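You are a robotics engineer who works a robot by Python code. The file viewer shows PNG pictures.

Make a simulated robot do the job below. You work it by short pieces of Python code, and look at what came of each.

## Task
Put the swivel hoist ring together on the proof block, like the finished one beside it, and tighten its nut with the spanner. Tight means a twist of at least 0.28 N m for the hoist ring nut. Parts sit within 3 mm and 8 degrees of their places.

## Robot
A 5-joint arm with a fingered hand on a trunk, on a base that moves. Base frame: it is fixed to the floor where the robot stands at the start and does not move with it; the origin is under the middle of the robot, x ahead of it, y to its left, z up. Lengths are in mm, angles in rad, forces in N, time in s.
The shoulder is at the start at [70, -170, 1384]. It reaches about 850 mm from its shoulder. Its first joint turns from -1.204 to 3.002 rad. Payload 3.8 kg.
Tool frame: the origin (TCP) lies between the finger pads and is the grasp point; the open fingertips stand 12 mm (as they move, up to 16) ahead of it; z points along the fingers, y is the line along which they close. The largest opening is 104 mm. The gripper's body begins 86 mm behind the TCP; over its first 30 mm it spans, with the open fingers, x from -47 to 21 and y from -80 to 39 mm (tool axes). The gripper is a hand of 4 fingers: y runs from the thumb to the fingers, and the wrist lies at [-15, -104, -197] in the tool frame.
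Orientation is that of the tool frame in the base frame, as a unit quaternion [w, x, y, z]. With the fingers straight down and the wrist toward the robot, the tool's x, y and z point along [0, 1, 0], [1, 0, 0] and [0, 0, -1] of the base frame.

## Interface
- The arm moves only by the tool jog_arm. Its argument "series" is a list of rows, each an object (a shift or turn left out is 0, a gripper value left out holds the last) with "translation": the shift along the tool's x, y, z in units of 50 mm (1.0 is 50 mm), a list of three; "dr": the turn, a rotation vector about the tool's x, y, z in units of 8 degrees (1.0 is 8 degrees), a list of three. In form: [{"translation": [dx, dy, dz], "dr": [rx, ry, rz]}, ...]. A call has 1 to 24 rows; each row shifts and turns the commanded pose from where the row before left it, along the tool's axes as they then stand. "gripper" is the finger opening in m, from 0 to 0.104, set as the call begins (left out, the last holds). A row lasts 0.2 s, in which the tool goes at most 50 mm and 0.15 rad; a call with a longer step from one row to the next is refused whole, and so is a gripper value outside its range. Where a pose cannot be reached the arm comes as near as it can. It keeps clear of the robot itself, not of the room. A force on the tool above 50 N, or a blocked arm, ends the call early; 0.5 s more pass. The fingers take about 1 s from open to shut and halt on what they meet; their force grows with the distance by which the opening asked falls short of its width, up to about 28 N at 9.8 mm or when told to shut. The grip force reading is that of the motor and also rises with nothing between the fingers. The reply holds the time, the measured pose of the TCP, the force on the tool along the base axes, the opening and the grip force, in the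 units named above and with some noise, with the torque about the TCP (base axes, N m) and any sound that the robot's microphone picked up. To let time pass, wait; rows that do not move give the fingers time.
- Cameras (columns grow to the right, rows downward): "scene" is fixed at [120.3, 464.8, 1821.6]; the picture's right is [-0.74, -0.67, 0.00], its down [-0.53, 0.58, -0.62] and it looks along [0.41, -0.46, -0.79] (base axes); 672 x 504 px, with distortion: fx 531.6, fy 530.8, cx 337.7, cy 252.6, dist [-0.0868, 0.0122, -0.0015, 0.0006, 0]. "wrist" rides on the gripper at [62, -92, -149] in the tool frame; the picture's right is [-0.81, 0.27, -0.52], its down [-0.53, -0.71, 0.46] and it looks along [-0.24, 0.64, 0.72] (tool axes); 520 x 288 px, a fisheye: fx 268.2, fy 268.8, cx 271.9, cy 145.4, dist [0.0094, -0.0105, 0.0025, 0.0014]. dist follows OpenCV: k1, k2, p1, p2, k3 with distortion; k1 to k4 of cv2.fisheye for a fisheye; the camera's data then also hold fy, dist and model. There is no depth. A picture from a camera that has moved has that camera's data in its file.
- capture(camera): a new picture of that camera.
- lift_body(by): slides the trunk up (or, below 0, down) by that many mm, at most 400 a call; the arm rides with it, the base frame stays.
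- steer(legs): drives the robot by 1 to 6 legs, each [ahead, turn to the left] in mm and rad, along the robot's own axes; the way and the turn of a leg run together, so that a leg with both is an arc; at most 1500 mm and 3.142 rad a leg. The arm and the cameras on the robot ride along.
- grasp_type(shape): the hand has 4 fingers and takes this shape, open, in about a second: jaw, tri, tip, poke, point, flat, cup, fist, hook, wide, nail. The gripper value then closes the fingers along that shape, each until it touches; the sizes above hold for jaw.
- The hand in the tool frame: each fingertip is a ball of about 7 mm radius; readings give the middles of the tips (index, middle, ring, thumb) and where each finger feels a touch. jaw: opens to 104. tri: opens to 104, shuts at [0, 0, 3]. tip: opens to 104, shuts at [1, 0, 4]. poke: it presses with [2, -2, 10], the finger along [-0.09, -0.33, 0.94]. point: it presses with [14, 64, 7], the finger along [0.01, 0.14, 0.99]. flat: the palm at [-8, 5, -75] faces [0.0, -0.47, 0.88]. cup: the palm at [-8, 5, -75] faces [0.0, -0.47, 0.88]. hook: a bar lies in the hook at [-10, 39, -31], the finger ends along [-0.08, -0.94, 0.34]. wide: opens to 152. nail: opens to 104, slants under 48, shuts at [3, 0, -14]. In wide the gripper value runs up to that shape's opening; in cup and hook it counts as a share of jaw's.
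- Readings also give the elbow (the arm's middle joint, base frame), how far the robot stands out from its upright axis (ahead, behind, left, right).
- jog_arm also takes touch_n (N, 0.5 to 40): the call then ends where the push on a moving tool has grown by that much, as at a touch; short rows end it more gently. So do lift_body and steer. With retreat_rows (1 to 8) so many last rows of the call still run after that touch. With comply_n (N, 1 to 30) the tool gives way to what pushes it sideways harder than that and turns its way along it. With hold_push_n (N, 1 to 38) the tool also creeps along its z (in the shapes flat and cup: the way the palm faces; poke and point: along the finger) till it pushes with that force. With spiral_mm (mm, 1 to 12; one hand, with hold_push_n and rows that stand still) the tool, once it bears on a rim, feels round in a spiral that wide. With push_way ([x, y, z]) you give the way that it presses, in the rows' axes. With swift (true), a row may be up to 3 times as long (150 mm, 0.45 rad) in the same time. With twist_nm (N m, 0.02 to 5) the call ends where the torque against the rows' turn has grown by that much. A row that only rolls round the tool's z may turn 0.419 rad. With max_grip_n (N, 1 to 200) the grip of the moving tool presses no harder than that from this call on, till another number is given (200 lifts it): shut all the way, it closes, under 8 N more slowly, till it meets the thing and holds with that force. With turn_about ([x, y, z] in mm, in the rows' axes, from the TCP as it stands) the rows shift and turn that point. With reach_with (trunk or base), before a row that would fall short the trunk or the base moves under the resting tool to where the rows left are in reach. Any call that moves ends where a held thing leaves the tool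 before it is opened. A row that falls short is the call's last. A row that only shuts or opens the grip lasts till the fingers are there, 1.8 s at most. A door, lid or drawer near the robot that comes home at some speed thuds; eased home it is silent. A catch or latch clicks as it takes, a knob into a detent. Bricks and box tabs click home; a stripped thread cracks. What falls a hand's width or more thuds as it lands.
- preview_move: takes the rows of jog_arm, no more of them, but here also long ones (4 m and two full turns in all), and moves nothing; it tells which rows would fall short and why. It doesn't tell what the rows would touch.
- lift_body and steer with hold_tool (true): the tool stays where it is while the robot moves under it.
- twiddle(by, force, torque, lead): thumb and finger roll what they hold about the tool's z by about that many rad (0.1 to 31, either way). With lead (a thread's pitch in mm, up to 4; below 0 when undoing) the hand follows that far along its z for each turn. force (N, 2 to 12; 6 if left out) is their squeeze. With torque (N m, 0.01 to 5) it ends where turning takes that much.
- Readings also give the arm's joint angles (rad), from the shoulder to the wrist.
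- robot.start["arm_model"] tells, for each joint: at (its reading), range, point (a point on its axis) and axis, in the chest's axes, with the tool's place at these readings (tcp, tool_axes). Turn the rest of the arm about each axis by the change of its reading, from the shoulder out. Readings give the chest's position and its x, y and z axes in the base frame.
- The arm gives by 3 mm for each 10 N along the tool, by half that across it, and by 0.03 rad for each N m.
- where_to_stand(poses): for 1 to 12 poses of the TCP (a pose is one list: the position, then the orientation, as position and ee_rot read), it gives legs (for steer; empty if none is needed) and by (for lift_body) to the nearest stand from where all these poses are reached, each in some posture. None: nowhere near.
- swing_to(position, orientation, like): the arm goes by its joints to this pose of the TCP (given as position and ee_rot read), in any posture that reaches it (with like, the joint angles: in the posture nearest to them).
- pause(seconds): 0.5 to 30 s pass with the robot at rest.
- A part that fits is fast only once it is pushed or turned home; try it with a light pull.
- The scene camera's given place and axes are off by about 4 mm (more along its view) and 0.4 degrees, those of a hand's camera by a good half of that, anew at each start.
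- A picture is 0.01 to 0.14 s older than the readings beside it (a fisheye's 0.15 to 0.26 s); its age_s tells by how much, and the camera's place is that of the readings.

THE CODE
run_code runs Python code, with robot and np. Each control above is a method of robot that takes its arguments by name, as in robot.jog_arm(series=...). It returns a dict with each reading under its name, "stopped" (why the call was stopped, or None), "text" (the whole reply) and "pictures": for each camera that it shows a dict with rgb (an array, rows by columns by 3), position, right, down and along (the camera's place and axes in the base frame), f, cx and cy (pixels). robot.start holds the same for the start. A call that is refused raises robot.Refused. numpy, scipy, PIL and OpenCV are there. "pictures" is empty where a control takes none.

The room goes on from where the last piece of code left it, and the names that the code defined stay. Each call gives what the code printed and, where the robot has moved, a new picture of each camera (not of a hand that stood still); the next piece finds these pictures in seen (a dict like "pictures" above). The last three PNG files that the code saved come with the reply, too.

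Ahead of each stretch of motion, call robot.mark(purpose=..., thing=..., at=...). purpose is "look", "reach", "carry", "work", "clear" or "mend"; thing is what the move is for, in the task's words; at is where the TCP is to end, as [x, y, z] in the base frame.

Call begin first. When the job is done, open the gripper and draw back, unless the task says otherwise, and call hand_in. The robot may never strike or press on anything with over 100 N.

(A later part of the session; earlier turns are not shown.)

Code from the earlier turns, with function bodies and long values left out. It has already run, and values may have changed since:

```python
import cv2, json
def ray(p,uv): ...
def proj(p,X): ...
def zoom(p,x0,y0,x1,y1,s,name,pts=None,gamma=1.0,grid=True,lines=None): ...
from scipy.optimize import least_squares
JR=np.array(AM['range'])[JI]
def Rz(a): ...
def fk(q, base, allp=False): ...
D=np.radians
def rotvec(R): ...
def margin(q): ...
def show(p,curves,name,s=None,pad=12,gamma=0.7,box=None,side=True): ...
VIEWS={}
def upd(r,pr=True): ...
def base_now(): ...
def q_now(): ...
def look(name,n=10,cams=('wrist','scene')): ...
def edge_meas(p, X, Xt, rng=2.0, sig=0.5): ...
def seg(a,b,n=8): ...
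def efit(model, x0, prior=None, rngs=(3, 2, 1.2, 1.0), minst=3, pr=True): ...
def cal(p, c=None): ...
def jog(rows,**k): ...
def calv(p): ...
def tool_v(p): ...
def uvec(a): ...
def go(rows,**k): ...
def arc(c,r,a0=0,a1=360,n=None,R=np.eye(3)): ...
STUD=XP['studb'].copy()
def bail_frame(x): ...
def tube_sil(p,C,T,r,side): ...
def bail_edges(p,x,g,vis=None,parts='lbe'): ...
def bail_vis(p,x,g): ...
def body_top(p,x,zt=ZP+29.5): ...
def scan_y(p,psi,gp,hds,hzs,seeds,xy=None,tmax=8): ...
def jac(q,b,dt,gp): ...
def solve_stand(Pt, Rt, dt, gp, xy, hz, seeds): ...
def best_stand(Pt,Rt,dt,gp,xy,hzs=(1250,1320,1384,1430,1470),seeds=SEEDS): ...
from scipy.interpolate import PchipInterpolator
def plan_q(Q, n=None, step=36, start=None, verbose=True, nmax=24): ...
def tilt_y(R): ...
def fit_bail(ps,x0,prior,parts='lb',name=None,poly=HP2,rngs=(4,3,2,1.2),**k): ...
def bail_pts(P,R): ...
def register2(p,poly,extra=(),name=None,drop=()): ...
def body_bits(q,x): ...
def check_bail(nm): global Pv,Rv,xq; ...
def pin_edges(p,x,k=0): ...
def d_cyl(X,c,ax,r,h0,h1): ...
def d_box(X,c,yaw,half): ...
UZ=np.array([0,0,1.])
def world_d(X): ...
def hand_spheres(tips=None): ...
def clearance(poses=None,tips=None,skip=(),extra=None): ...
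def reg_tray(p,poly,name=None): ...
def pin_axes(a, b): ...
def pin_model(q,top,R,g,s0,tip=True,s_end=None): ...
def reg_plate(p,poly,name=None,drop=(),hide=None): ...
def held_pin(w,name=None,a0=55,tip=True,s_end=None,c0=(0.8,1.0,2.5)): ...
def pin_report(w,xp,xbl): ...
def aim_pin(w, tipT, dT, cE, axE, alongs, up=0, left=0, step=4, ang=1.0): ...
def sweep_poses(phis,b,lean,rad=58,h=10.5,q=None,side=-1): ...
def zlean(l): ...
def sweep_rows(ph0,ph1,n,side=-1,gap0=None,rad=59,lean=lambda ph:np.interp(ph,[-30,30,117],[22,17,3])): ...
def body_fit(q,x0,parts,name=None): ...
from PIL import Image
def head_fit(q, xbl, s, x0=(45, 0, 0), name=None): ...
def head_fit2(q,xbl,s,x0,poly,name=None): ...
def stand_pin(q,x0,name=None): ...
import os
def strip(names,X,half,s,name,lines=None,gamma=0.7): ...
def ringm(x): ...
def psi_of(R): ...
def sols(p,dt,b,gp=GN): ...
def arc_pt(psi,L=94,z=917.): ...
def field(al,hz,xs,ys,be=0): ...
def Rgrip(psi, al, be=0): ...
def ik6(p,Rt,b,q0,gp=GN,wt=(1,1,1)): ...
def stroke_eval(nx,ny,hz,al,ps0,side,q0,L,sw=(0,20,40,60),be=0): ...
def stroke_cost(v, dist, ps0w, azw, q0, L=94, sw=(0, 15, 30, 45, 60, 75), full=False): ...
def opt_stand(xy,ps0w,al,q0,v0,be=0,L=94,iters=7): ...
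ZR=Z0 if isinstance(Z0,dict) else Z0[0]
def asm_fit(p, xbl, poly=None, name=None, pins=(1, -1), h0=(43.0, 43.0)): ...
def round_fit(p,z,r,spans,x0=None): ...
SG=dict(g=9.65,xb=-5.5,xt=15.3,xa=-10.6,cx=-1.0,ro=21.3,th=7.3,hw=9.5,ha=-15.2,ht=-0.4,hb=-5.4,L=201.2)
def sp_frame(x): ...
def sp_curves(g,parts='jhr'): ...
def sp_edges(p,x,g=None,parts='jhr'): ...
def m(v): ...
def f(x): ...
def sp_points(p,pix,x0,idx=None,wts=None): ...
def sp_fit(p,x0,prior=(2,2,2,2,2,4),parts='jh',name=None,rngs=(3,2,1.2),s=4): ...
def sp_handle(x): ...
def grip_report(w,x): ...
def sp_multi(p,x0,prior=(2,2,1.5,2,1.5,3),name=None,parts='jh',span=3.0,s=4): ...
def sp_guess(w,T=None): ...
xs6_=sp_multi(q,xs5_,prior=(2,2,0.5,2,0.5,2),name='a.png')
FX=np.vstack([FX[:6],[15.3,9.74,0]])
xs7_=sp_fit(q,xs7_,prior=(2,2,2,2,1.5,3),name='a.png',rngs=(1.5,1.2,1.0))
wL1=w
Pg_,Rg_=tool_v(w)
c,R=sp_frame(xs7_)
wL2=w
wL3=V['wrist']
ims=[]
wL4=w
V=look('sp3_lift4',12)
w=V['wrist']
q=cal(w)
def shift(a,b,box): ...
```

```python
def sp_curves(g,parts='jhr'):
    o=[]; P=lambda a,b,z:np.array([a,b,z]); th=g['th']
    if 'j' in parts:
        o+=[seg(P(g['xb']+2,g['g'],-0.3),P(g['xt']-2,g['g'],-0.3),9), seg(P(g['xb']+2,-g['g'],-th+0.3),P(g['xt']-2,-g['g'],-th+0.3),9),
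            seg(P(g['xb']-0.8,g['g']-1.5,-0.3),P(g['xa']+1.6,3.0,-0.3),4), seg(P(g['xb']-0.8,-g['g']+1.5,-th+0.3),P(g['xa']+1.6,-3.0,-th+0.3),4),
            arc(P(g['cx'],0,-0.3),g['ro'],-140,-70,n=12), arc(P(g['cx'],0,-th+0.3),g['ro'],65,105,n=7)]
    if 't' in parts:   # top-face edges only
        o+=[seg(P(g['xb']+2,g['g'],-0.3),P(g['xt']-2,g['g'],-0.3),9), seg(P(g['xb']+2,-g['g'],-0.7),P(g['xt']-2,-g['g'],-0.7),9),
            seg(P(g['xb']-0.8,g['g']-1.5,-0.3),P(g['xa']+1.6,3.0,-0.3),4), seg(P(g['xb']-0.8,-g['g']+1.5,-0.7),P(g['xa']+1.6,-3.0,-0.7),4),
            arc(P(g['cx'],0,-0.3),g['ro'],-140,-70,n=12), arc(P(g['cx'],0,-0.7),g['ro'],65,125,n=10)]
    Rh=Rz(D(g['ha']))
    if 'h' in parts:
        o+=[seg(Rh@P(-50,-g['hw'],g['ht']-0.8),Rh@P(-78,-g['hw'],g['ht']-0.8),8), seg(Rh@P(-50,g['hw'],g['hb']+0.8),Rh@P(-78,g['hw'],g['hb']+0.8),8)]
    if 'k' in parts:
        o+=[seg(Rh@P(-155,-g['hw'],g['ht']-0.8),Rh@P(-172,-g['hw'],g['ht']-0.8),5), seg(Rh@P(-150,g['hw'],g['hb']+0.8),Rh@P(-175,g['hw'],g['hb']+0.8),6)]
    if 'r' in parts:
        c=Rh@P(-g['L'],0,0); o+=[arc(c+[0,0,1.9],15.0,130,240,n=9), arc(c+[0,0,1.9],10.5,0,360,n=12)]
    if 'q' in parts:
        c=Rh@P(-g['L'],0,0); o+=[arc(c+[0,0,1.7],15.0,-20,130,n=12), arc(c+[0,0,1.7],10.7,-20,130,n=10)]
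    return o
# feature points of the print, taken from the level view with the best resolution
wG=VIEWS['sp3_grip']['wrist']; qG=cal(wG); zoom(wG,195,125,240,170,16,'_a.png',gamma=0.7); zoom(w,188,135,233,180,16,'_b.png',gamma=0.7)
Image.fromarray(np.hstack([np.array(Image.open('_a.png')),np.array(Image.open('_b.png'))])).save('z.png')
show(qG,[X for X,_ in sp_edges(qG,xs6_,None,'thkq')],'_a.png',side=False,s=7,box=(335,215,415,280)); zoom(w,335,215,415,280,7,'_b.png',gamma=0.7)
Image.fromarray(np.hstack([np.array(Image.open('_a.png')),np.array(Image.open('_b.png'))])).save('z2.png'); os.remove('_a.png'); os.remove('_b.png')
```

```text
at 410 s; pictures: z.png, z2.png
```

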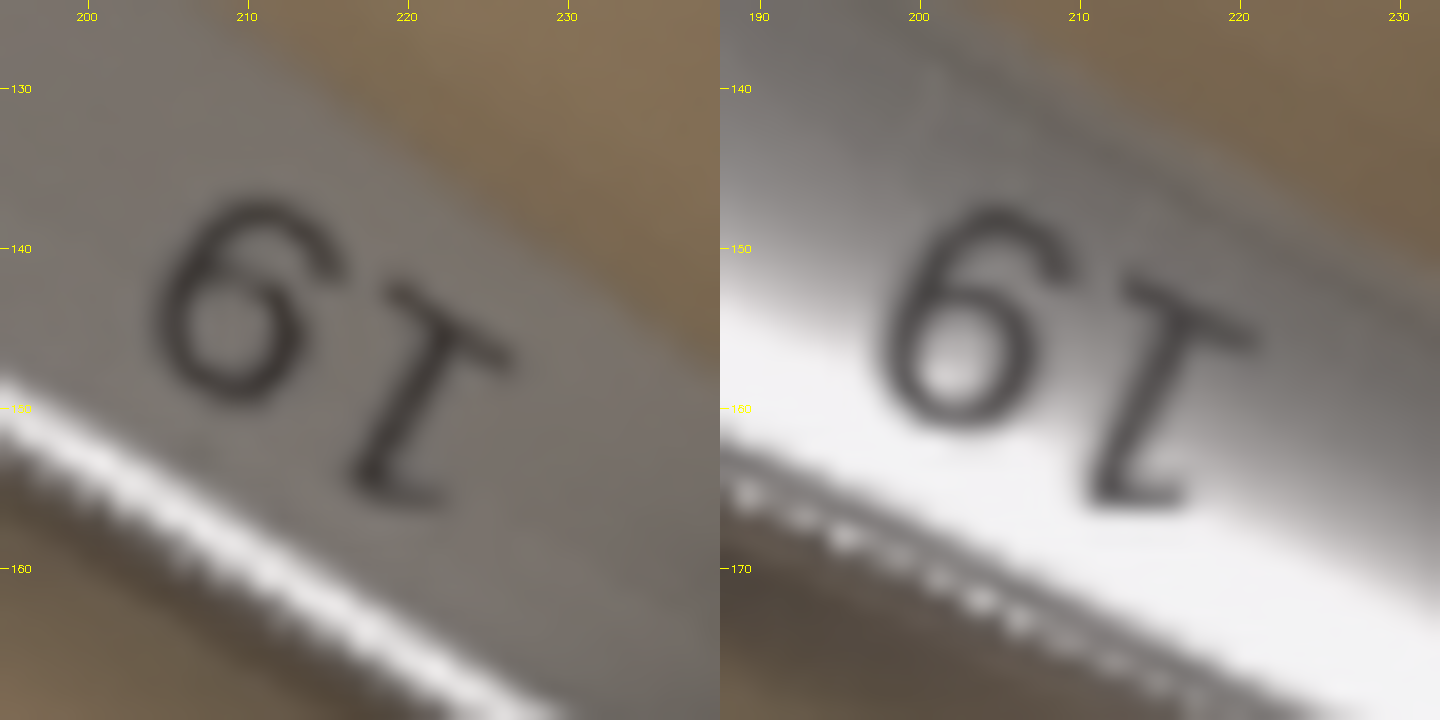

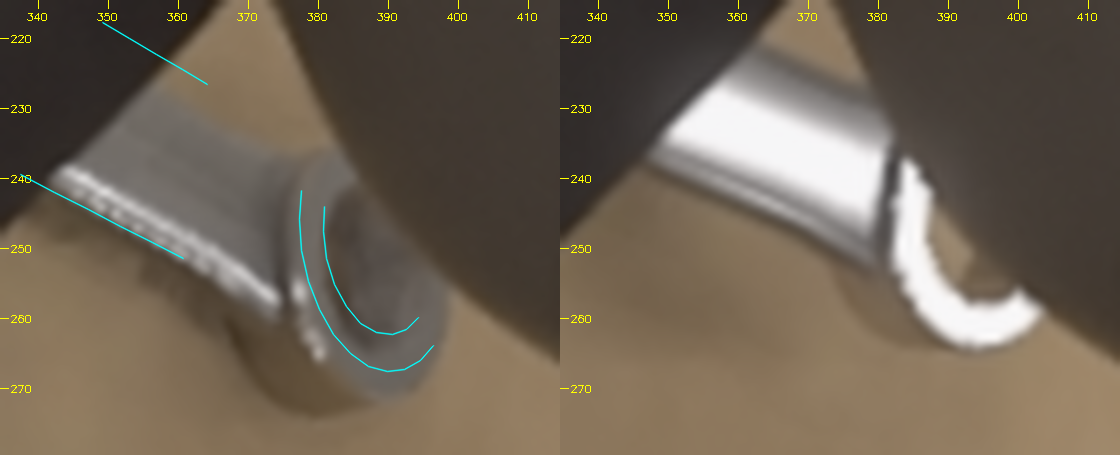

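```python
xG=sp_fit(qG,np.r_[xs6_[:2],868,xs6_[3],0.5,0],prior=(1,1,0.05,1,0.05,0.05),parts='j',rngs=(1.2,1.0))
cG,RG=sp_frame(xG); RhG=RG@Rz(D(SG['ha']))
mr=lambda v:[(qG,arc(cG+RhG@[v[0],v[1],1.7],v[2],-10,125,n=12,R=RhG)),(qG,arc(cG+RhG@[v[0],v[1],1.7],v[3],-10,125,n=10,R=RhG))]
vr=efit(mr,[-201.2,3,15,10.7],prior=[3,3,0.3,0.3],rngs=(2,1.5,1.2),minst=2); RING=Rz(D(SG['ha']))@np.array([vr[0],vr[1],1.7]); print('ring in jaw frame',RING)
def on_top(p,x,uv,z=0):
    c,R=sp_frame(x); d=ray(p,np.array([uv],float))[0]; o=np.array(p['position']); t=((c+R[:,2]*z-o)@R[:,2])/(d@R[:,2]); return R.T@(o+t*d-c)
TXT=np.array([on_top(qG,xG,uv,-0.6) for uv in [(209.0,145.3),(222.6,145.2),(217.3,154.7),(211,137.7)]]); print(TXT)
def sp_full(p,x0,txt=None,name=None,prior=(3,3,3,3,3,5),rngs=(2,1.5,1.2,1.0),ring=True,parts='t',s=4,extra=None):
    def cur(x):
        c,R=sp_frame(x); o=sp_edges(p,x,None,parts)
        if ring: Rh=R@Rz(D(SG['ha'])); o+=[arc(c+R@RING,vr[2],0,120,n=10,R=Rh),arc(c+R@RING,vr[3],0,120,n=8,R=Rh)]
        return o
    x=np.array(x0,float); x00=x.copy()
    for rg in rngs:
        M=[edge_meas(p,X,Xt,rg) for X,Xt in cur(x)]
        def f(y):
            out=[((proj(p,X)-e)*nr).sum(1)*np.clip((st-2)/5,0,1) for (X,Xt),(e,nr,st) in zip(cur(y),M)]
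            c,R=sp_frame(y)
            if txt is not None: out.append((proj(p,c+TXT@R.T)-np.array(txt)).ravel()*1.5)
            if extra is not None: out.append(extra(y))
            return np.concatenate(out+[(y-x00)/np.array(prior)])
        x=least_squares(f,x,loss='soft_l1',f_scale=0.3).x
    res=f(x); print('full',x,'rms %.2f'%np.sqrt(np.mean(res[np.abs(res)>0]**2)))
    if name: c,R=sp_frame(x); show(p,[X for X,_ in cur(x)]+[c+TXT@R.T],name,side=False,s=s)
    return x
TX1=[(202.5,156.8),(216.7,154.0),(211.6,165.4),(204.8,148.2)]
XX=np.vstack([FX[[0,1,2,6]],TXT,RING]); PP=[(147,142.5),(126,106.5),(155.5,114),(115.5,136.5)]+TX1+[(393.5,245)]
f=lambda x:((proj(q,sp_frame(x)[0]+XX@sp_frame(x)[1].T)-np.array(PP))*np.array([1,1,1,1,2,2,2,2,0.5])[:,None]).ravel()
r=least_squares(f,sp_guess(w)+[0,0,-8,0,6,0]); print(r.x,r.fun.round(1))
xs8_=sp_full(q,r.x,TX1,'a.png',s=5); grip_report(w,xs8_)
```

```text
fit [936.14 265.02 868.    66.56   0.5    0.  ] rms 0.21 px n 50
fit [-200.13    3.54   15.19    9.45] rms 0.89 px n 25
ring in jaw frame [-192.87   53.53    1.7 ]
[[-40.91  10.53  -0.6 ]
 [-49.1    7.11  -0.6 ]
 [-47.08  14.7   -0.6 ]
 [-41.01   4.95  -0.6 ]]
[932.19 267.74 878.1   69.47  10.69 -15.1 ] [ 0.2  0.1 -1.   0.2 -0.1  0.   0.7 -0.5  0.7 -0.1  0.   0.4 -0.4 -0.2 -0.2 -0.1  0.1  0.1]
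full [931.76 268.32 879.32  69.9    9.44  -9.81] rms 0.39
handle yaw 55.5 psi -37.6 handle dir in tool [ 0.99 -0.05  0.12] normal in tool [ 0.1  -0.21 -0.97] jaw in tool [92.82 -7.88 -1.77]
  tip [-91.77 -14.65  -2.49] touch [-90.91 -10.17  -2.58]
  tip [-107.77   -8.04   42.34] touch None
  tip [-91.58  12.37   4.25] touch [-92.48   9.35  -4.73]
at 410 s; pictures: a.png
```

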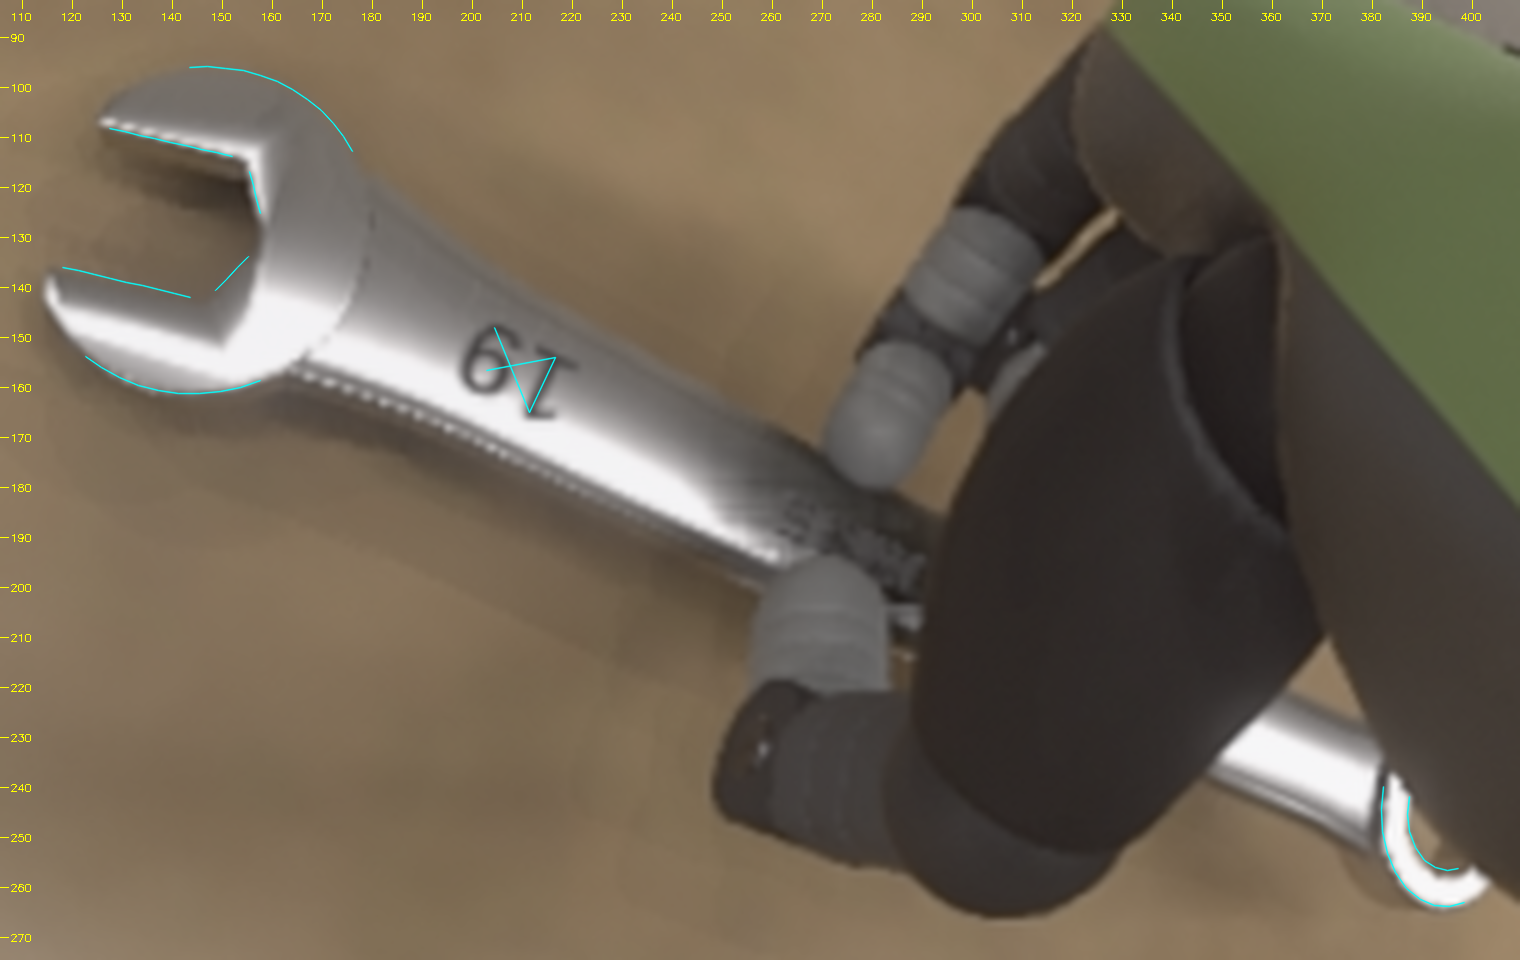

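```python
def ring_bot(p,x,zb=-9.5,a0=35,a1=105):
    c,R=sp_frame(x); Rh=R@Rz(D(SG['ha'])); return arc(c+R@np.r_[RING[:2],zb],15.2,a0,a1,n=10,R=Rh)
def jaw_bot(p,x):
    c,R=sp_frame(x); X,Xt=seg(np.array([-3,-SG['g'],-7.1]),np.array([11,-SG['g'],-7.1]),9); return c+X@R.T,c+Xt@R.T
ims=[]
for p,x in ((qG,xG),(q,xs8_),(q,xs8_+[0,0,0,0,1.8,-7])):
    Ls=[ring_bot(p,x)[0],jaw_bot(p,x)[0]]
    a=[]
    for box in ((362,232,406,276),(120,80,164,124)):
        g=dict(p); im=p['f32'][box[1]:box[3],box[0]:box[2]]; g['f32']=np.clip((p['f32']-40)*2.6,0,255)
        zoom(g,*box,11,'_a.png',gamma=1,lines=[proj(p,X) for X in Ls]); a.append(np.array(Image.open('_a.png')))
    ims.append(np.vstack(a))
Image.fromarray(np.hstack(ims)).save('z.png'); os.remove('_a.png')
```

```text
at 410 s; pictures: z.png
```

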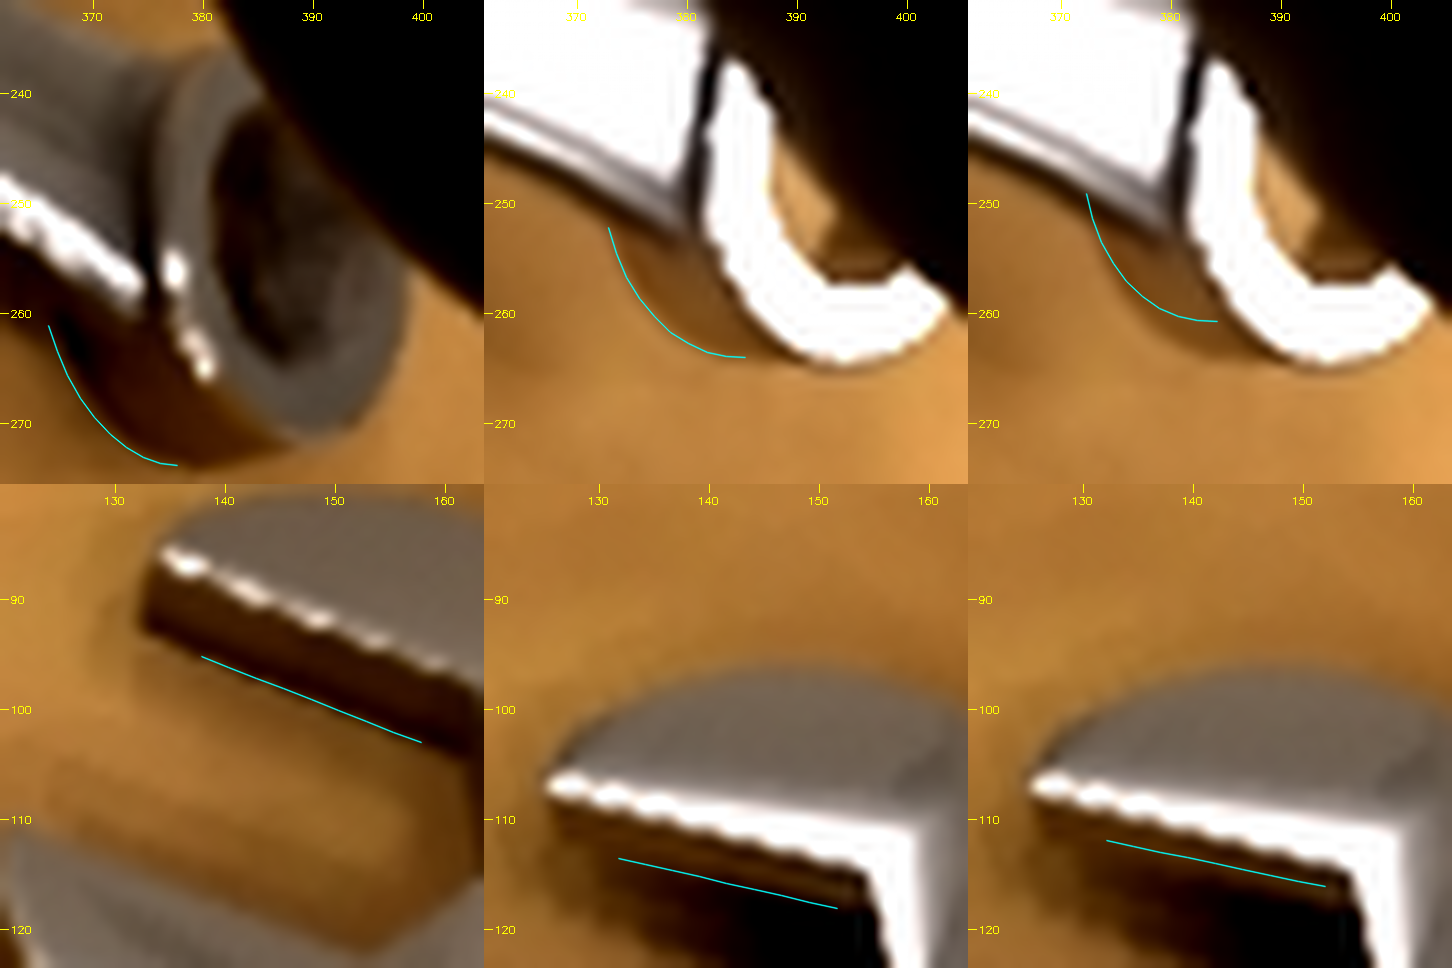

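```python
xs8_=sp_full(q,xs8_+[0,0,0,0,0.3,-1],TX1,None,prior=(3,3,3,3,3,1.0),parts='tj')
Pg_,Rg_=tool_v(w); c,R=sp_frame(xs8_); SPT=(Rg_.T@(c-Pg_),Rg_.T@R); print(SPT[0],'dt',-SPT[1][:,2])
def ikJ(cj,phi,b,q0,T=None,wt=(1,1,1),Rj=None):
    # jaw centre at cj, jaw level at yaw phi; returns residual turn in the jaw's axes (roll, pitch, yaw)
    T=T or SPT; Rj=Rz(D(phi)) if Rj is None else Rj; Rt=Rj@T[1].T
    def f(q):
        P,R=fk(q,b); return np.r_[(P+R@T[0]-cj),20*(Rj.T@rotvec(R@Rt.T))*wt]
    r=least_squares(f,np.clip(q0,JR[:,0]+1e-4,JR[:,1]-1e-4),bounds=(JR[:,0],JR[:,1]),max_nfev=30)
    P,R=fk(r.x,b); return r.x,np.linalg.norm(P+R@T[0]-cj),np.degrees(Rj.T@rotvec(R@Rt.T))
CJ=np.r_[STUD[:2],924.7]
def strokeJ(b,phi0,q0,sw=(0,15,30,45,60),T=None):
    o=[];q=q0
    for d in sw: q,e,r=ikJ(CJ,phi0-d,b,q,T); o.append((q,e,r))
    return o
def opt_standJ(xy,phi0,q0,v0,iters=8,T=None,fixhz=False):
    wts=np.array([3,1.5,1.2,1,0.6])
    def F(v):
        o=strokeJ(np.r_[xy,D(v[0]),v[1]],phi0,np.array(q0),T=T)
        return np.concatenate([np.concatenate([k[2]*w_ for k,w_ in zip(o,wts)]),[k[1]*2 for k in o],[max(0,0.15-margin(k[0]))*60*w_ for k,w_ in zip(o,wts)]]),o
    v=np.array(v0,float); st=np.array([0.5,3])
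    for it in range(iters):
        f0,_=F(v); J=np.array([F(v+np.eye(2)[i]*st[i])[0]-f0 for i in range(2)]).T
        d=-np.linalg.solve(J.T@J+0.01*np.eye(2),J.T@f0); d*=min(1,12/np.abs(d).max()); v=np.clip(v+d*st,[-90,1200],[120,1485])
    return v,F(v)[1]
b0=base_now()
for back in (0,40,80):
    xy=b0[:2]-back*uvec(10)[:2]
    for phi0,q0,v0 in ((91,[-0.9,1.1,1.9,-0.8,1.6],[15,1430]),(31,[-0.7,0.6,2.1,-1.7,2.0],[10,1450])):
        v,o=opt_standJ(xy,phi0,q0,v0)
        print(back,phi0,v.round(1),'res',[k[2].round(1).tolist() for k in o],'m',[round(margin(k[0]),2) for k in o],o[0][0],o[-1][0])
```

```text
full [931.92 268.16 878.88  69.8    9.84 -10.62] rms 0.33
[92.79 -7.66 -1.33] dt [-0.11  0.23  0.97]
0 91 [  24.7 1485. ] res [[-0.5, 0.1, -0.1], [1.5, -0.0, 0.1], [2.5, 0.4, 0.1], [2.9, 0.8, 0.1], [3.2, 1.1, 0.1]] m [0.12, 0.11, 0.13, 0.17, 0.23] [-1.03  0.95  1.78 -0.47  1.66] [-0.92  0.56  2.06 -1.24  2.24]
0 31 [  25.2 1442.2] res [[1.6, 0.7, -0.0], [1.5, 0.8, 0.0], [1.4, 0.9, -0.0], [0.6, 0.5, -0.1], [-0.7, -1.0, 0.2]] m [0.15, 0.25, 0.28, 0.13, 0.02] [-1.01  0.66  2.21 -1.33  2.37] [-0.54  0.24  2.15 -1.99  2.95]
40 91 [  32.7 1485. ] res [[1.6, -0.2, 0.2], [2.4, 0.4, -0.0], [1.8, 0.6, -0.1], [1.1, 0.5, -0.1], [0.4, 0.2, -0.0]] m [0.06, 0.05, 0.08, 0.13, 0.21] [-1.1   1.02  1.72 -0.43  1.87] [-0.94  0.61  2.02 -1.24  2.42]
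40 31 [  25.9 1459.1] res [[-0.0, -0.0, -0.0], [0.4, 0.2, 0.0], [0.5, 0.3, -0.0], [-0.1, -0.1, 0.0], [-1.3, -1.7, 0.4]] m [0.28, 0.38, 0.28, 0.14, 0.04] [-0.87  0.61  2.12 -1.35  2.29] [-0.42  0.24  2.01 -1.97  2.94]
80 91 [  39.5 1485. ] res [[2.9, -0.1, 0.2], [2.4, 0.7, -0.6], [0.8, 0.4, -0.1], [-0.9, -0.6, 0.1], [-2.2, -1.6, 0.3]] m [0.01, 0.0, 0.04, 0.11, 0.2] [-1.15  1.06  1.64 -0.37  2.03] [-0.95  0.65  1.96 -1.2   2.58]
80 31 [  26.8 1485. ] res [[-0.9, -0.2, -0.1], [-0.1, -0.0, -0.0], [0.1, 0.1, -0.0], [-0.5, -0.4, 0.1], [-1.7, -2.1, 0.5]] m [0.43, 0.48, 0.32, 0.19, 0.07] [-0.73  0.56  1.97 -1.33  2.22] [-0.31  0.25  1.83 -1.91  2.93]
at 410 s; pictures: none, as the robot has not moved
```

```python
for hz in (1435,1460,1480):
    for h in (12,15,18,21,24,27):
        o=strokeJ(np.r_[b0[:2],D(h),hz],91,np.array([-1.0,0.95,1.78,-0.47,1.66]),sw=(0,20,40,60))
        print(hz,h,[k[2].round(1).tolist() for k in o],'m',[round(margin(k[0]),2) for k in o],o[0][0])
```

```text
1435 12 [[-7.1, 2.0, -1.7], [-3.9, 0.3, -0.6], [-0.7, -0.0, -0.1], [2.7, 0.2, 0.5]] m [0.23, 0.23, 0.29, 0.28] [-0.93  1.    2.   -0.65  1.52]
1435 15 [[-4.2, 0.8, -0.7], [-2.1, -0.1, -0.2], [-0.3, -0.0, -0.0], [2.2, 0.4, 0.3]] m [0.14, 0.16, 0.22, 0.28] [-1.01  1.1   1.98 -0.61  1.66]
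1435 18 [[-0.5, 0.0, -0.1], [0.0, 0.0, -0.0], [0.4, 0.1, 0.0], [1.8, 0.5, 0.2]] m [0.05, 0.07, 0.16, 0.27] [-1.1   1.2   1.97 -0.58  1.82]
1435 21 [[1.7, -7.2, 3.3], [4.9, -12.9, 4.3], [1.1, 0.4, -0.0], [1.5, 0.5, 0.1]] m [0.0, 0.0, 0.09, 0.21] [-1.15  1.23  1.83 -0.31  1.9 ]
1435 24 [[2.0, -13.2, 5.8], [6.7, -19.4, 8.4], [13.4, -23.8, 9.3], [1.3, 0.6, 0.0]] m [0.0, 0.0, 0.0, 0.15] [-1.15  1.18  1.7  -0.08  1.89]
1435 27 [[2.4, -17.1, 7.5], [8.1, -23.1, 10.5], [15.8, -27.4, 12.8], [25.1, -29.3, 13.4]] m [0.0, 0.0, 0.0, 0.0] [-1.15  1.13  1.61  0.07  1.89]
1460 12 [[-7.8, 3.6, -2.5], [-3.7, 0.8, -0.9], [0.1, -0.0, 0.0], [3.8, 0.2, 0.7]] m [0.3, 0.3, 0.34, 0.37] [-0.85  0.86  1.94 -0.65  1.36]
1460 15 [[-6.0, 2.1, -1.6], [-2.5, 0.3, -0.4], [0.5, 0.0, 0.1], [3.3, 0.4, 0.5]] m [0.24, 0.23, 0.28, 0.35] [-0.92  0.93  1.92 -0.6   1.48]
1460 18 [[-3.7, 1.0, -0.8], [-0.9, -0.0, -0.1], [1.0, 0.1, 0.1], [2.9, 0.6, 0.3]] m [0.17, 0.17, 0.22, 0.3] [-0.98  0.99  1.9  -0.57  1.6 ]
1460 21 [[-1.1, 0.2, -0.2], [0.8, 0.1, 0.0], [1.6, 0.4, 0.1], [2.6, 0.8, 0.2]] m [0.1, 0.1, 0.16, 0.25] [-1.05  1.05  1.88 -0.53  1.71]
1460 24 [[1.9, -0.3, 0.2], [2.6, 0.5, -0.0], [2.2, 0.7, -0.0], [2.3, 0.9, 0.1]] m [0.02, 0.03, 0.1, 0.2] [-1.13  1.11  1.87 -0.5   1.83]
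1460 27 [[2.8, -7.0, 3.2], [6.2, -12.9, 5.2], [2.9, 1.2, -0.2], [2.2, 1.0, -0.0]] m [0.0, 0.0, 0.04, 0.15] [-1.15  1.1   1.73 -0.25  1.86]
1480 12 [[-7.7, 4.5, -3.0], [-3.5, 1.1, -0.9], [0.8, -0.1, 0.2], [4.7, 0.1, 0.9]] m [0.36, 0.35, 0.37, 0.42] [-0.8   0.78  1.88 -0.64  1.27]
1480 15 [[-6.5, 3.1, -2.1], [-2.5, 0.5, -0.5], [1.1, -0.0, 0.2], [4.2, 0.4, 0.6]] m [0.3, 0.29, 0.32, 0.38] [-0.86  0.83  1.86 -0.59  1.37]
1480 18 [[-4.8, 1.9, -1.3], [-1.2, 0.1, -0.2], [1.5, 0.1, 0.2], [3.7, 0.7, 0.4]] m [0.24, 0.23, 0.26, 0.33] [-0.92  0.88  1.84 -0.55  1.48]
1480 21 [[-2.8, 0.9, -0.6], [0.2, -0.0, 0.0], [2.0, 0.3, 0.2], [3.4, 0.9, 0.2]] m [0.18, 0.17, 0.21, 0.28] [-0.98  0.93  1.82 -0.52  1.58]
1480 24 [[-0.6, 0.2, -0.1], [1.7, 0.1, 0.1], [2.5, 0.6, 0.1], [3.1, 1.1, 0.1]] m [0.11, 0.11, 0.15, 0.24] [-1.04  0.97  1.81 -0.49  1.67]
1480 27 [[1.7, -0.4, 0.3], [3.3, 0.5, 0.1], [3.1, 1.0, -0.0], [2.9, 1.2, -0.0]] m [0.06, 0.05, 0.1, 0.19] [-1.1   1.01  1.79 -0.46  1.76]
at 410 s; pictures: none, as the robot has not moved
```

```python
HZ2=1468; H4=D(22.0); bS=np.r_[b0[:2],H4,HZ2]
qE,e,r=ikJ(CJ,91,bS,np.array([-1.05,1.0,1.85,-0.5,1.7])); print('engaged',qE,r)
for back,up in ((30,0),(30,20),(30,40),(20,40),(0,40)):
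    qq,e,r=ikJ(CJ-uvec(91)*back+UZ*up,91,bS,qE); print(back,up,qq,'%.1f'%e,r.round(1))
def sp_spheres(T=None):
    T=T or SPT; Rh=Rz(D(SG['ha']))
    X=[[*(Rh@[-s,0,-3]),9.8] for s in (35,55,75,115,135,155,175)]+[[*(RING+[0,0,-5.6]),16]]+[[0,15.5,-3.7,6.5],[0,-15.5,-3.7,6.5],[11,13,-3.7,4],[11,-13,-3.7,4],[-16,0,-3.7,6.5]]
    X=np.array(X); return np.c_[X[:,:3]@T[1].T+T[0],X[:,3]]
def sp_state(P,R,T=None):
    T=T or SPT; Rs=R@T[1]; Rh=Rs@Rz(D(SG['ha'])); return P+R@T[0],np.degrees(np.arctan2(Rs[1,0],Rs[0,0])),-np.degrees(np.arcsin(Rh[2,0])),np.degrees(np.arcsin(Rh[2,1]))
qn=q_now(); bN=np.r_[b0[:3],HZ2]
qP_,e,r=ikJ(CJ-uvec(91)*26+UZ*32,91,bS,qE,wt=(0.3,0.3,0.3)); print(qP_,r)
for f_ in np.linspace(0,1,9):
    P,R=fk(qn+(qP_-qn)*f_,bN); c,yw,pt,rl=sp_state(P,R); print('%.2f'%f_,P.round(),c.round(),'yaw %.0f pitch %.0f roll %.0f'%(yw,pt,rl))
```

```text
engaged [-1.04  1.02  1.85 -0.52  1.69] [-1.05  0.24 -0.18]
30 0 [-1.09  1.1   1.78 -0.41  1.78] 0.0 [ 0.4 -0.1  0.1]
30 20 [-1.15  1.2   1.71 -0.2   1.88] 0.6 [ 1.9 -6.9  3.1]
30 40 [-1.15  1.22  1.61  0.05  1.91] 0.8 [  1.8 -14.7   6.5]
20 40 [-1.15  1.22  1.65  0.    1.91] 0.8 [  1.8 -14.3   6.3]
0 40 [-1.15  1.22  1.74 -0.11  1.9 ] 0.9 [  1.8 -12.8   5.7]
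[-1.15  1.21  1.66 -0.05  1.9 ] [  1.78 -11.96   5.3 ]
0.00 [882. 191. 912.] [933. 269. 913.] yaw 70 pitch 7 roll -13
0.12 [916. 154. 921.] [956. 238. 927.] yaw 76 pitch 4 roll -20
0.25 [934. 133. 935.] [959. 222. 943.] yaw 84 pitch 2 roll -25
0.38 [932. 127. 946.] [940. 219. 954.] yaw 95 pitch 2 roll -28
0.50 [909. 130. 949.] [898. 222. 957.] yaw 107 pitch 2 roll -27
0.62 [863. 134. 944.] [833. 222. 952.] yaw 119 pitch 2 roll -24
0.75 [794. 132. 933.] [749. 212. 944.] yaw 131 pitch 0 roll -17
0.88 [706. 117. 923.] [650. 189. 943.] yaw 141 pitch -4 roll -7
1.00 [603.  88. 926.] [543. 153. 957.] yaw 148 pitch -11 roll 4
at 410 s; pictures: none, as the robot has not moved
```

```python
HZ2=1457; H4=D(20.0); bS=np.r_[b0[:2],H4,HZ2]; HZC=1484
for h in (19,20,21):
    o=strokeJ(np.r_[b0[:2],D(h),HZ2],91,qE,sw=(0,20,40,60)); print(h,[k[2].round(1).tolist() for k in o],o[0][0])
qE,e,r=ikJ(CJ,91,bS,qE)
qP_,e,r=ikJ(CJ-uvec(91)*30+UZ*5,91,bS,qE); print(qP_,e,r)
bN=np.r_[b0[:3],HZC]; SS=sp_spheres()
for bump in (0.15,0.3):
    qm=(qn+qP_)/2; qm[2]+=bump; qm[3]-=bump*0.3
    Q=np.array([qn,qm,qP_]); uu=np.r_[0,np.cumsum(np.linalg.norm(np.diff(Q,axis=0),axis=1))]
    ps=[fk(x,bN) for x in PchipInterpolator(uu,Q)(np.linspace(0,uu[-1],9))]
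    for P,R in ps: c,yw,pt,rl=sp_state(P,R); print(P.round(),c.round(),'yaw %.0f pitch %.0f roll %.0f'%(yw,pt,rl))
    clearance(ps,extra=SS)
clearance([fk(qP_,np.r_[b0[:2],D(h),HZC]) for h in np.linspace(74,18,15)],extra=SS)
clearance([fk(qP_,np.r_[b0[:2],H4,hz]) for hz in (1484,1470,1457)],extra=SS)
```

```text
19 [[-2.6, 0.6, -0.5], [-0.3, -0.0, -0.0], [1.1, 0.2, 0.1], [2.7, 0.7, 0.2]] [-1.02  1.03  1.9  -0.56  1.66]
20 [[-1.6, 0.3, -0.3], [0.3, 0.0, 0.0], [1.3, 0.3, 0.1], [2.5, 0.7, 0.2]] [-1.04  1.06  1.9  -0.54  1.7 ]
21 [[-0.7, 0.1, -0.1], [0.9, 0.1, 0.0], [1.5, 0.4, 0.1], [2.4, 0.7, 0.2]] [-1.07  1.08  1.89 -0.53  1.74]
[-1.14  1.21  1.83 -0.44  1.86] 0.04721166207643375 [ 1.25 -0.29  0.18]
[882. 191. 928.] [933. 269. 929.] yaw 70 pitch 7 roll -13
[913. 184. 949.] [953. 267. 957.] yaw 76 pitch 3 roll -19
[924. 182. 969.] [950. 271. 979.] yaw 84 pitch 1 roll -24
[916. 185. 982.] [925. 277. 992.] yaw 93 pitch 1 roll -27
[887. 188. 985.] [880. 280. 992.] yaw 104 pitch 2 roll -28
[840. 185. 978.] [816. 274. 983.] yaw 115 pitch 4 roll -25
[775. 171. 964.] [735. 255. 969.] yaw 127 pitch 5 roll -19
[695. 142. 950.] [642. 218. 957.] yaw 137 pitch 3 roll -10
[603.  95. 944.] [543. 165. 957.] yaw 145 pitch 0 roll 1
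  clear ['56table27', '81table27', '101table26', '114table26', '115table27', '107table27', '94table27', '72holder24', '54holder26']
[882. 191. 928.] [933. 269. 929.] yaw 70 pitch 7 roll -13
[913. 213. 961.] [951. 297. 971.] yaw 77 pitch 1 roll -18
[919. 231. 988.] [ 942.  320. 1004.] yaw 86 pitch -2 roll -24
[ 903.  243. 1004.] [ 909.  334. 1021.] yaw 96 pitch -3 roll -27
[ 869.  245. 1006.] [ 858.  336. 1021.] yaw 106 pitch -2 roll -28
[822. 233. 996.] [ 795.  321. 1007.] yaw 116 pitch 0 roll -26
[760. 207. 977.] [719. 290. 986.] yaw 127 pitch 2 roll -20
[685. 162. 956.] [632. 238. 966.] yaw 137 pitch 2 roll -11
[603.  95. 944.] [543. 165. 957.] yaw 145 pitch 0 roll 1
  clear ['56table27', '94table26', '114table26', '128table26', '132table26', '126table26', '110table27', '74holder26', '54holder26']
  clear ['54holder26', '54peg26', '61peg24', '64plate26', '60plate26', '60plate26', '59plate26', '50bail26', '47bail22', '44bail21', '38body20', '29nut19', '18nut27', '20nut27', '27nut30']
  clear ['23nut30', '12nut30', '5body28']
at 410 s; pictures: none, as the robot has not moved
```

```python
wRef=w
r=upd(robot.lift_body(by=float(HZC-base_now()[3])))
qn=q_now(); qm=(qn+qP_)/2; qm[2]+=0.12; qm[3]-=0.04
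rows=plan_q([qm,qP_],n=24); clearance(extra=SS)
r=go(rows)
upd(robot.pause(seconds=0.5),pr=False)
V=look('sp_carry',10); w=V['wrist']
ims=[]
for p in (wRef,w):
    zoom(p,105,70,420,280,2.5,'_a.png',gamma=0.7); ims.append(np.array(Image.open('_a.png')))
Image.fromarray(np.hstack(ims)).save('z.png'); os.remove('_a.png')
```

```text
t 410.7 P [880.2 189.5 926.5] yaw -37.5 z [-0. -0. -1.] F [ 0.   1.1 -1.6] T [ 0.    0.   -0.02] w 11.5 gf 9.5 stop None
   q [ 0.47  0.74  0.35 -0.95  1.56] chest [ 126.6   50.2 1484.5] hd 74.3 tips [[2.9, 12.9, -12.3], [-9.0, -3.2, -57.3], [-25.6, -4.2, -65.4], [1.5, -15.9, -14.2]]
   >> touch: [[3.0, 8.1, -11.6], -, -, [0.0, -11.0, -7.1]]
rows 24 max step 29.2 mm 0.097 rad margin 0.02
  path [[885, 188, 929], [891, 185, 932], [899, 182, 937], [908, 178, 944], [916, 174, 952], [922, 171, 960], [923, 170, 969], [919, 171, 976], [909, 172, 980], [894, 173, 981], [875, 173, 980], [851, 172, 976], [824, 169, 971], [795, 165, 966], [767, 158, 960], [740, 150, 955], [712, 141, 951], [686, 131, 948], [663, 121, 946], [644, 113, 945], [628, 106, 944], [616, 100, 944], [608, 96, 944], [603, 93, 944]]
  clear ['57table27', '61table27', '67table27', '75table27', '83table27', '93table27', '101table27', '107table27', '110table27', '110table27', '108table27', '104table27', '99table27', '93table27', '89table27', '86table27', '77holder23', '68holder23', '64holder22', '59holder26', '56holder26', '55holder26', '55holder26', '55holder26']
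t 416.2 P [602.6  93.3 944.4] yaw 37.6 z [-0.26 -0.07 -0.96] F [-0.5  0.1 -2.1] T [0.01 0.01 0.04] w 11.5 gf 10.1 stop None
   q [-1.14  1.22  1.84 -0.44  1.87] chest [ 126.1   50.1 1484.5] hd 74.3 tips [[2.9, 12.9, -12.3], [-9.0, -3.2, -57.3], [-25.6, -4.2, -65.4], [0.6, -14.5, -14.1]]
   >> touch: [[1.6, 9.4, -11.6], -, -, [-0.3, -10.3, -7.4]]
   >> joints allow a turn about the tool's z of: [0.0, 0.0]
at 417 s; pictures: scene, wrist, z.png
```

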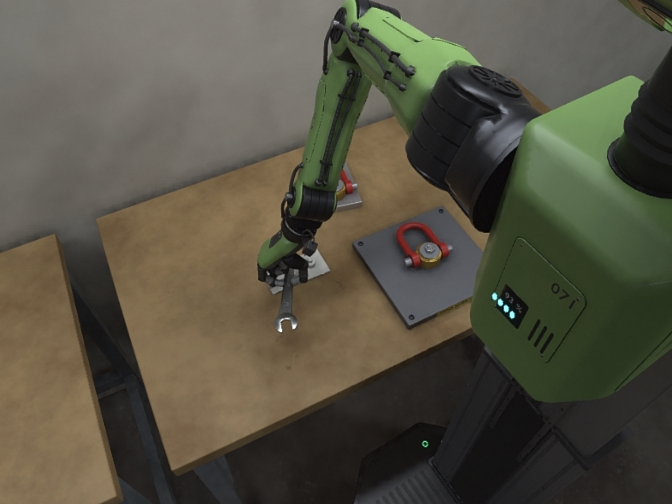

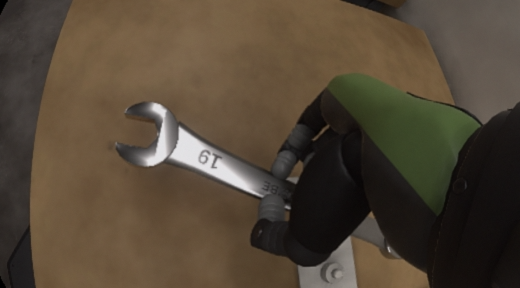

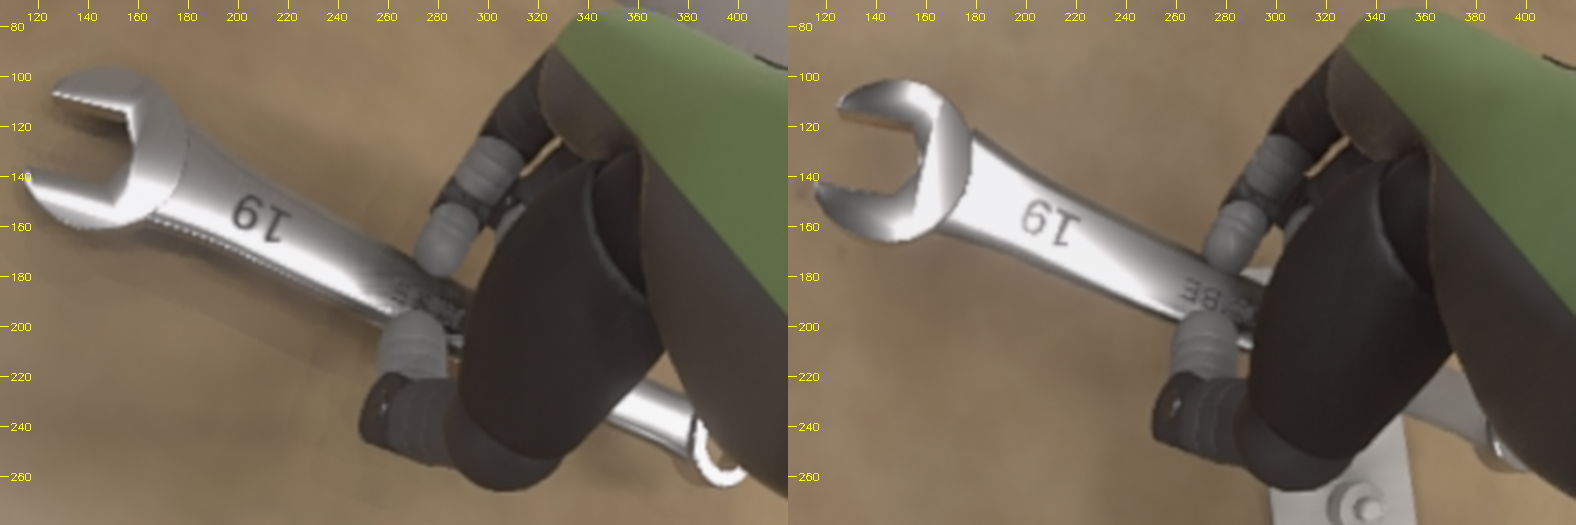

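```python
q=cal(w); Vs=look('sp_carry_s',30,cams=('scene',)); sC=cal(Vs['scene'])
def track_txt(a,b,txt,box=(190,140,230,175)):
    x0,y0,x1,y1=box
    def g(p):
        im=p['f32'].mean(2).astype(np.float32); im=np.log(im+10); return (cv2.morphologyEx(cv2.GaussianBlur(im,(0,0),0.6),cv2.MORPH_BLACKHAT,cv2.getStructuringElement(cv2.MORPH_ELLIPSE,(7,7))))
    A=g(a)[y0+4:y1-4,x0+4:x1-4]; B=g(b); res=cv2.matchTemplate(B[y0-12:y1+12,x0-12:x1+12],A,cv2.TM_CCOEFF_NORMED); _,mx,_,loc=cv2.minMaxLoc(res)
    M=np.array([[1,0,x0-12+loc[0]],[0,1,y0-12+loc[1]]],np.float32)
    cc,M=cv2.findTransformECC(A,B,M,cv2.MOTION_EUCLIDEAN,(3,100,1e-6),None,1)
    out=(np.array(txt)-[x0+4,y0+4])@M[:,:2].T+M[:,2]; print('txt',round(mx,2),round(cc,2),(out-np.array(txt)).mean(0)); return out
TX2=track_txt(wRef,w,TX1)
x0=sp_guess(w); c,R=sp_frame(x0); x0[:3]+=R[:,1]*2-UZ*2
xs9_=sp_full(q,x0,TX2,'a.png',prior=(3,3,3,3,3,2),rngs=(3,2,1.5,1.0),s=5); grip_report(w,xs9_); c,R=sp_frame(xs9_)
print('world pitch/roll',sp_state(*tool_v(w),(tool_v(w)[1].T@(c-tool_v(w)[0]),tool_v(w)[1].T@R))[1:])
Rh=R@Rz(D(SG['ha'])); show(sC,[X for X,_ in sp_edges(sC,xs9_,None,'th')]+[arc(c+R@RING,15.2,R=Rh)[0]],'b.png',pad=8)
```

```text
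txt 0.88 0.9 [0.16 1.71]
full [542.47 161.41 953.8  145.39   0.58   2.15] rms 0.99
handle yaw 130.9 psi 37.6 handle dir in tool [ 0.99 -0.05  0.14] normal in tool [ 0.12 -0.22 -0.97] jaw in tool [91.36 -8.7   1.64]
  tip [-90.5  -17.03  -2.21] touch [-89.51 -13.35  -0.54]
  tip [-107.66  -10.03   43.42] touch None
  tip [-90.27   9.08   6.17] touch [-92.32   7.08  -3.04]
world pitch/roll (np.float64(145.39380686768322), np.float64(1.1025589070028388), np.float64(1.9371255512650647))
at 417 s; pictures: a.png, b.png
```

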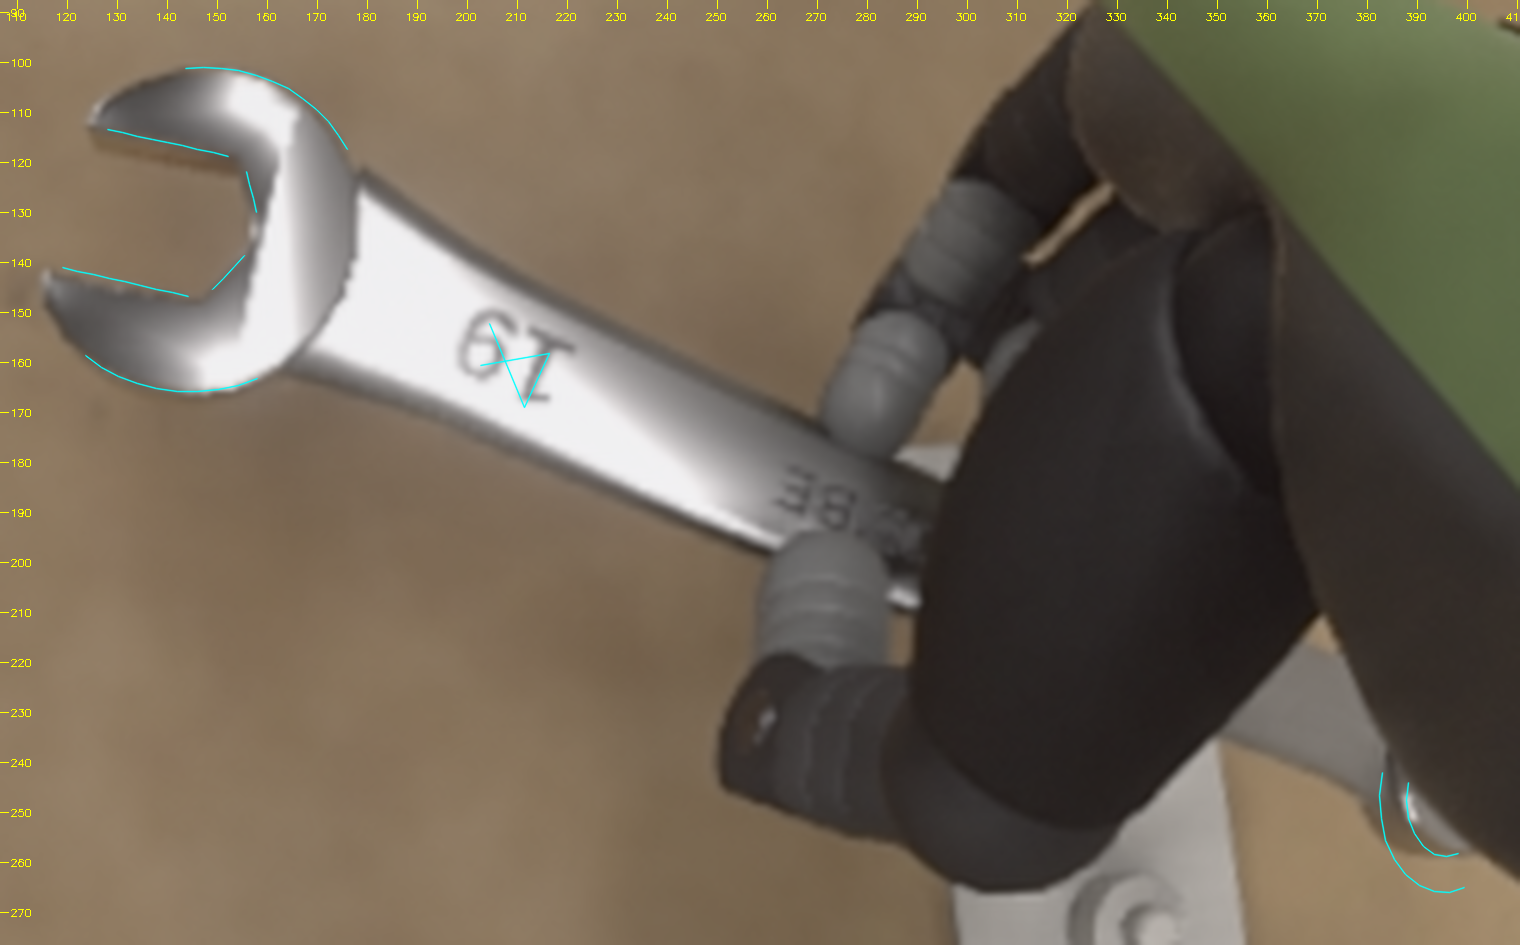

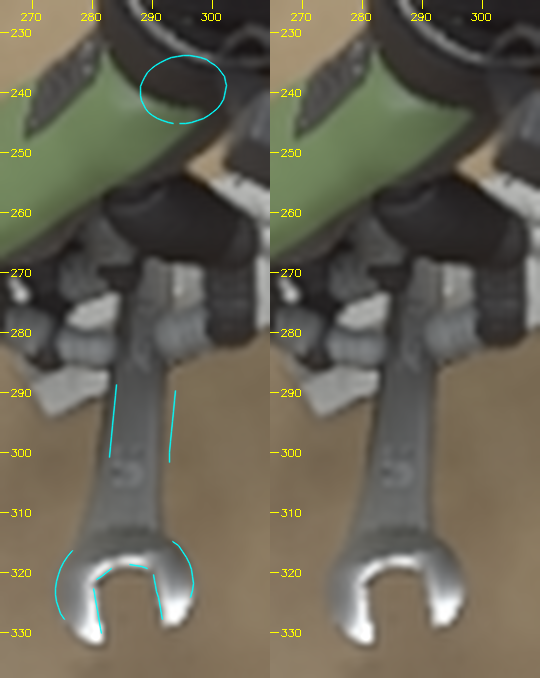

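```python
PINCH=Rz(D(SG['ha']))@np.array([-91.7,0,-3]); PINT=SPT[0]+SPT[1]@PINCH; print(PINT)
def sp_track(w,x0=None,txt=None,name=None,prior=(4,4,4,4,4,2.5),rngs=(3,2,1.5,1.0),parts='t',rb=True,s=5,q=None):
    q=q or calv(w); Pv,Rv=tool_v(w); x0=sp_guess(w) if x0 is None else x0
    def extra(y):
        c,R=sp_frame(y); return (Rv.T@(c+R@PINCH-Pv)-PINT)*np.array([0.6,0.8,0.8])
    if txt is not None:
        f=lambda y:np.r_[(proj(q,sp_frame(y)[0]+TXT@sp_frame(y)[1].T)-txt).ravel(),extra(y)*2,(y-x0)/np.array(prior)]
        x0=least_squares(f,x0).x
    x=sp_full(q,x0,txt,None,prior=prior,rngs=rngs,ring=False,parts=parts,extra=extra)
    c,R=sp_frame(x); Rh=R@Rz(D(SG['ha']))
    if name: show(q,[X for X,_ in sp_edges(q,x,None,'t')]+[c+TXT@R.T,ring_bot(q,x)[0],jaw_bot(q,x)[0],arc(c+R@RING,15.2,0,120,R=Rh)[0]],name,side=False,s=s)
    T=(Rv.T@(c-Pv),Rv.T@R); print('in tool',T[0],'dt',-T[1][:,2],'| world yaw/pitch/roll',np.round(sp_state(Pv,Rv,T)[1:],1))
    return x,T
xs9_,T9=sp_track(w,txt=TX2,name='a.png')
c,R=sp_frame(xs9_); show(sC,[X for X,_ in sp_edges(sC,xs9_,None,'th')],'b.png',pad=8)
```

```text
[ 1.58 -2.14 -9.57]
full [542.03 161.36 954.15 147.28   0.85   3.02] rms 0.42
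in tool [91.61 -9.15  1.43] dt [-0.13  0.21  0.97] | world yaw/pitch/roll [147.3   1.6   2.7]
at 417 s; pictures: a.png, b.png
```

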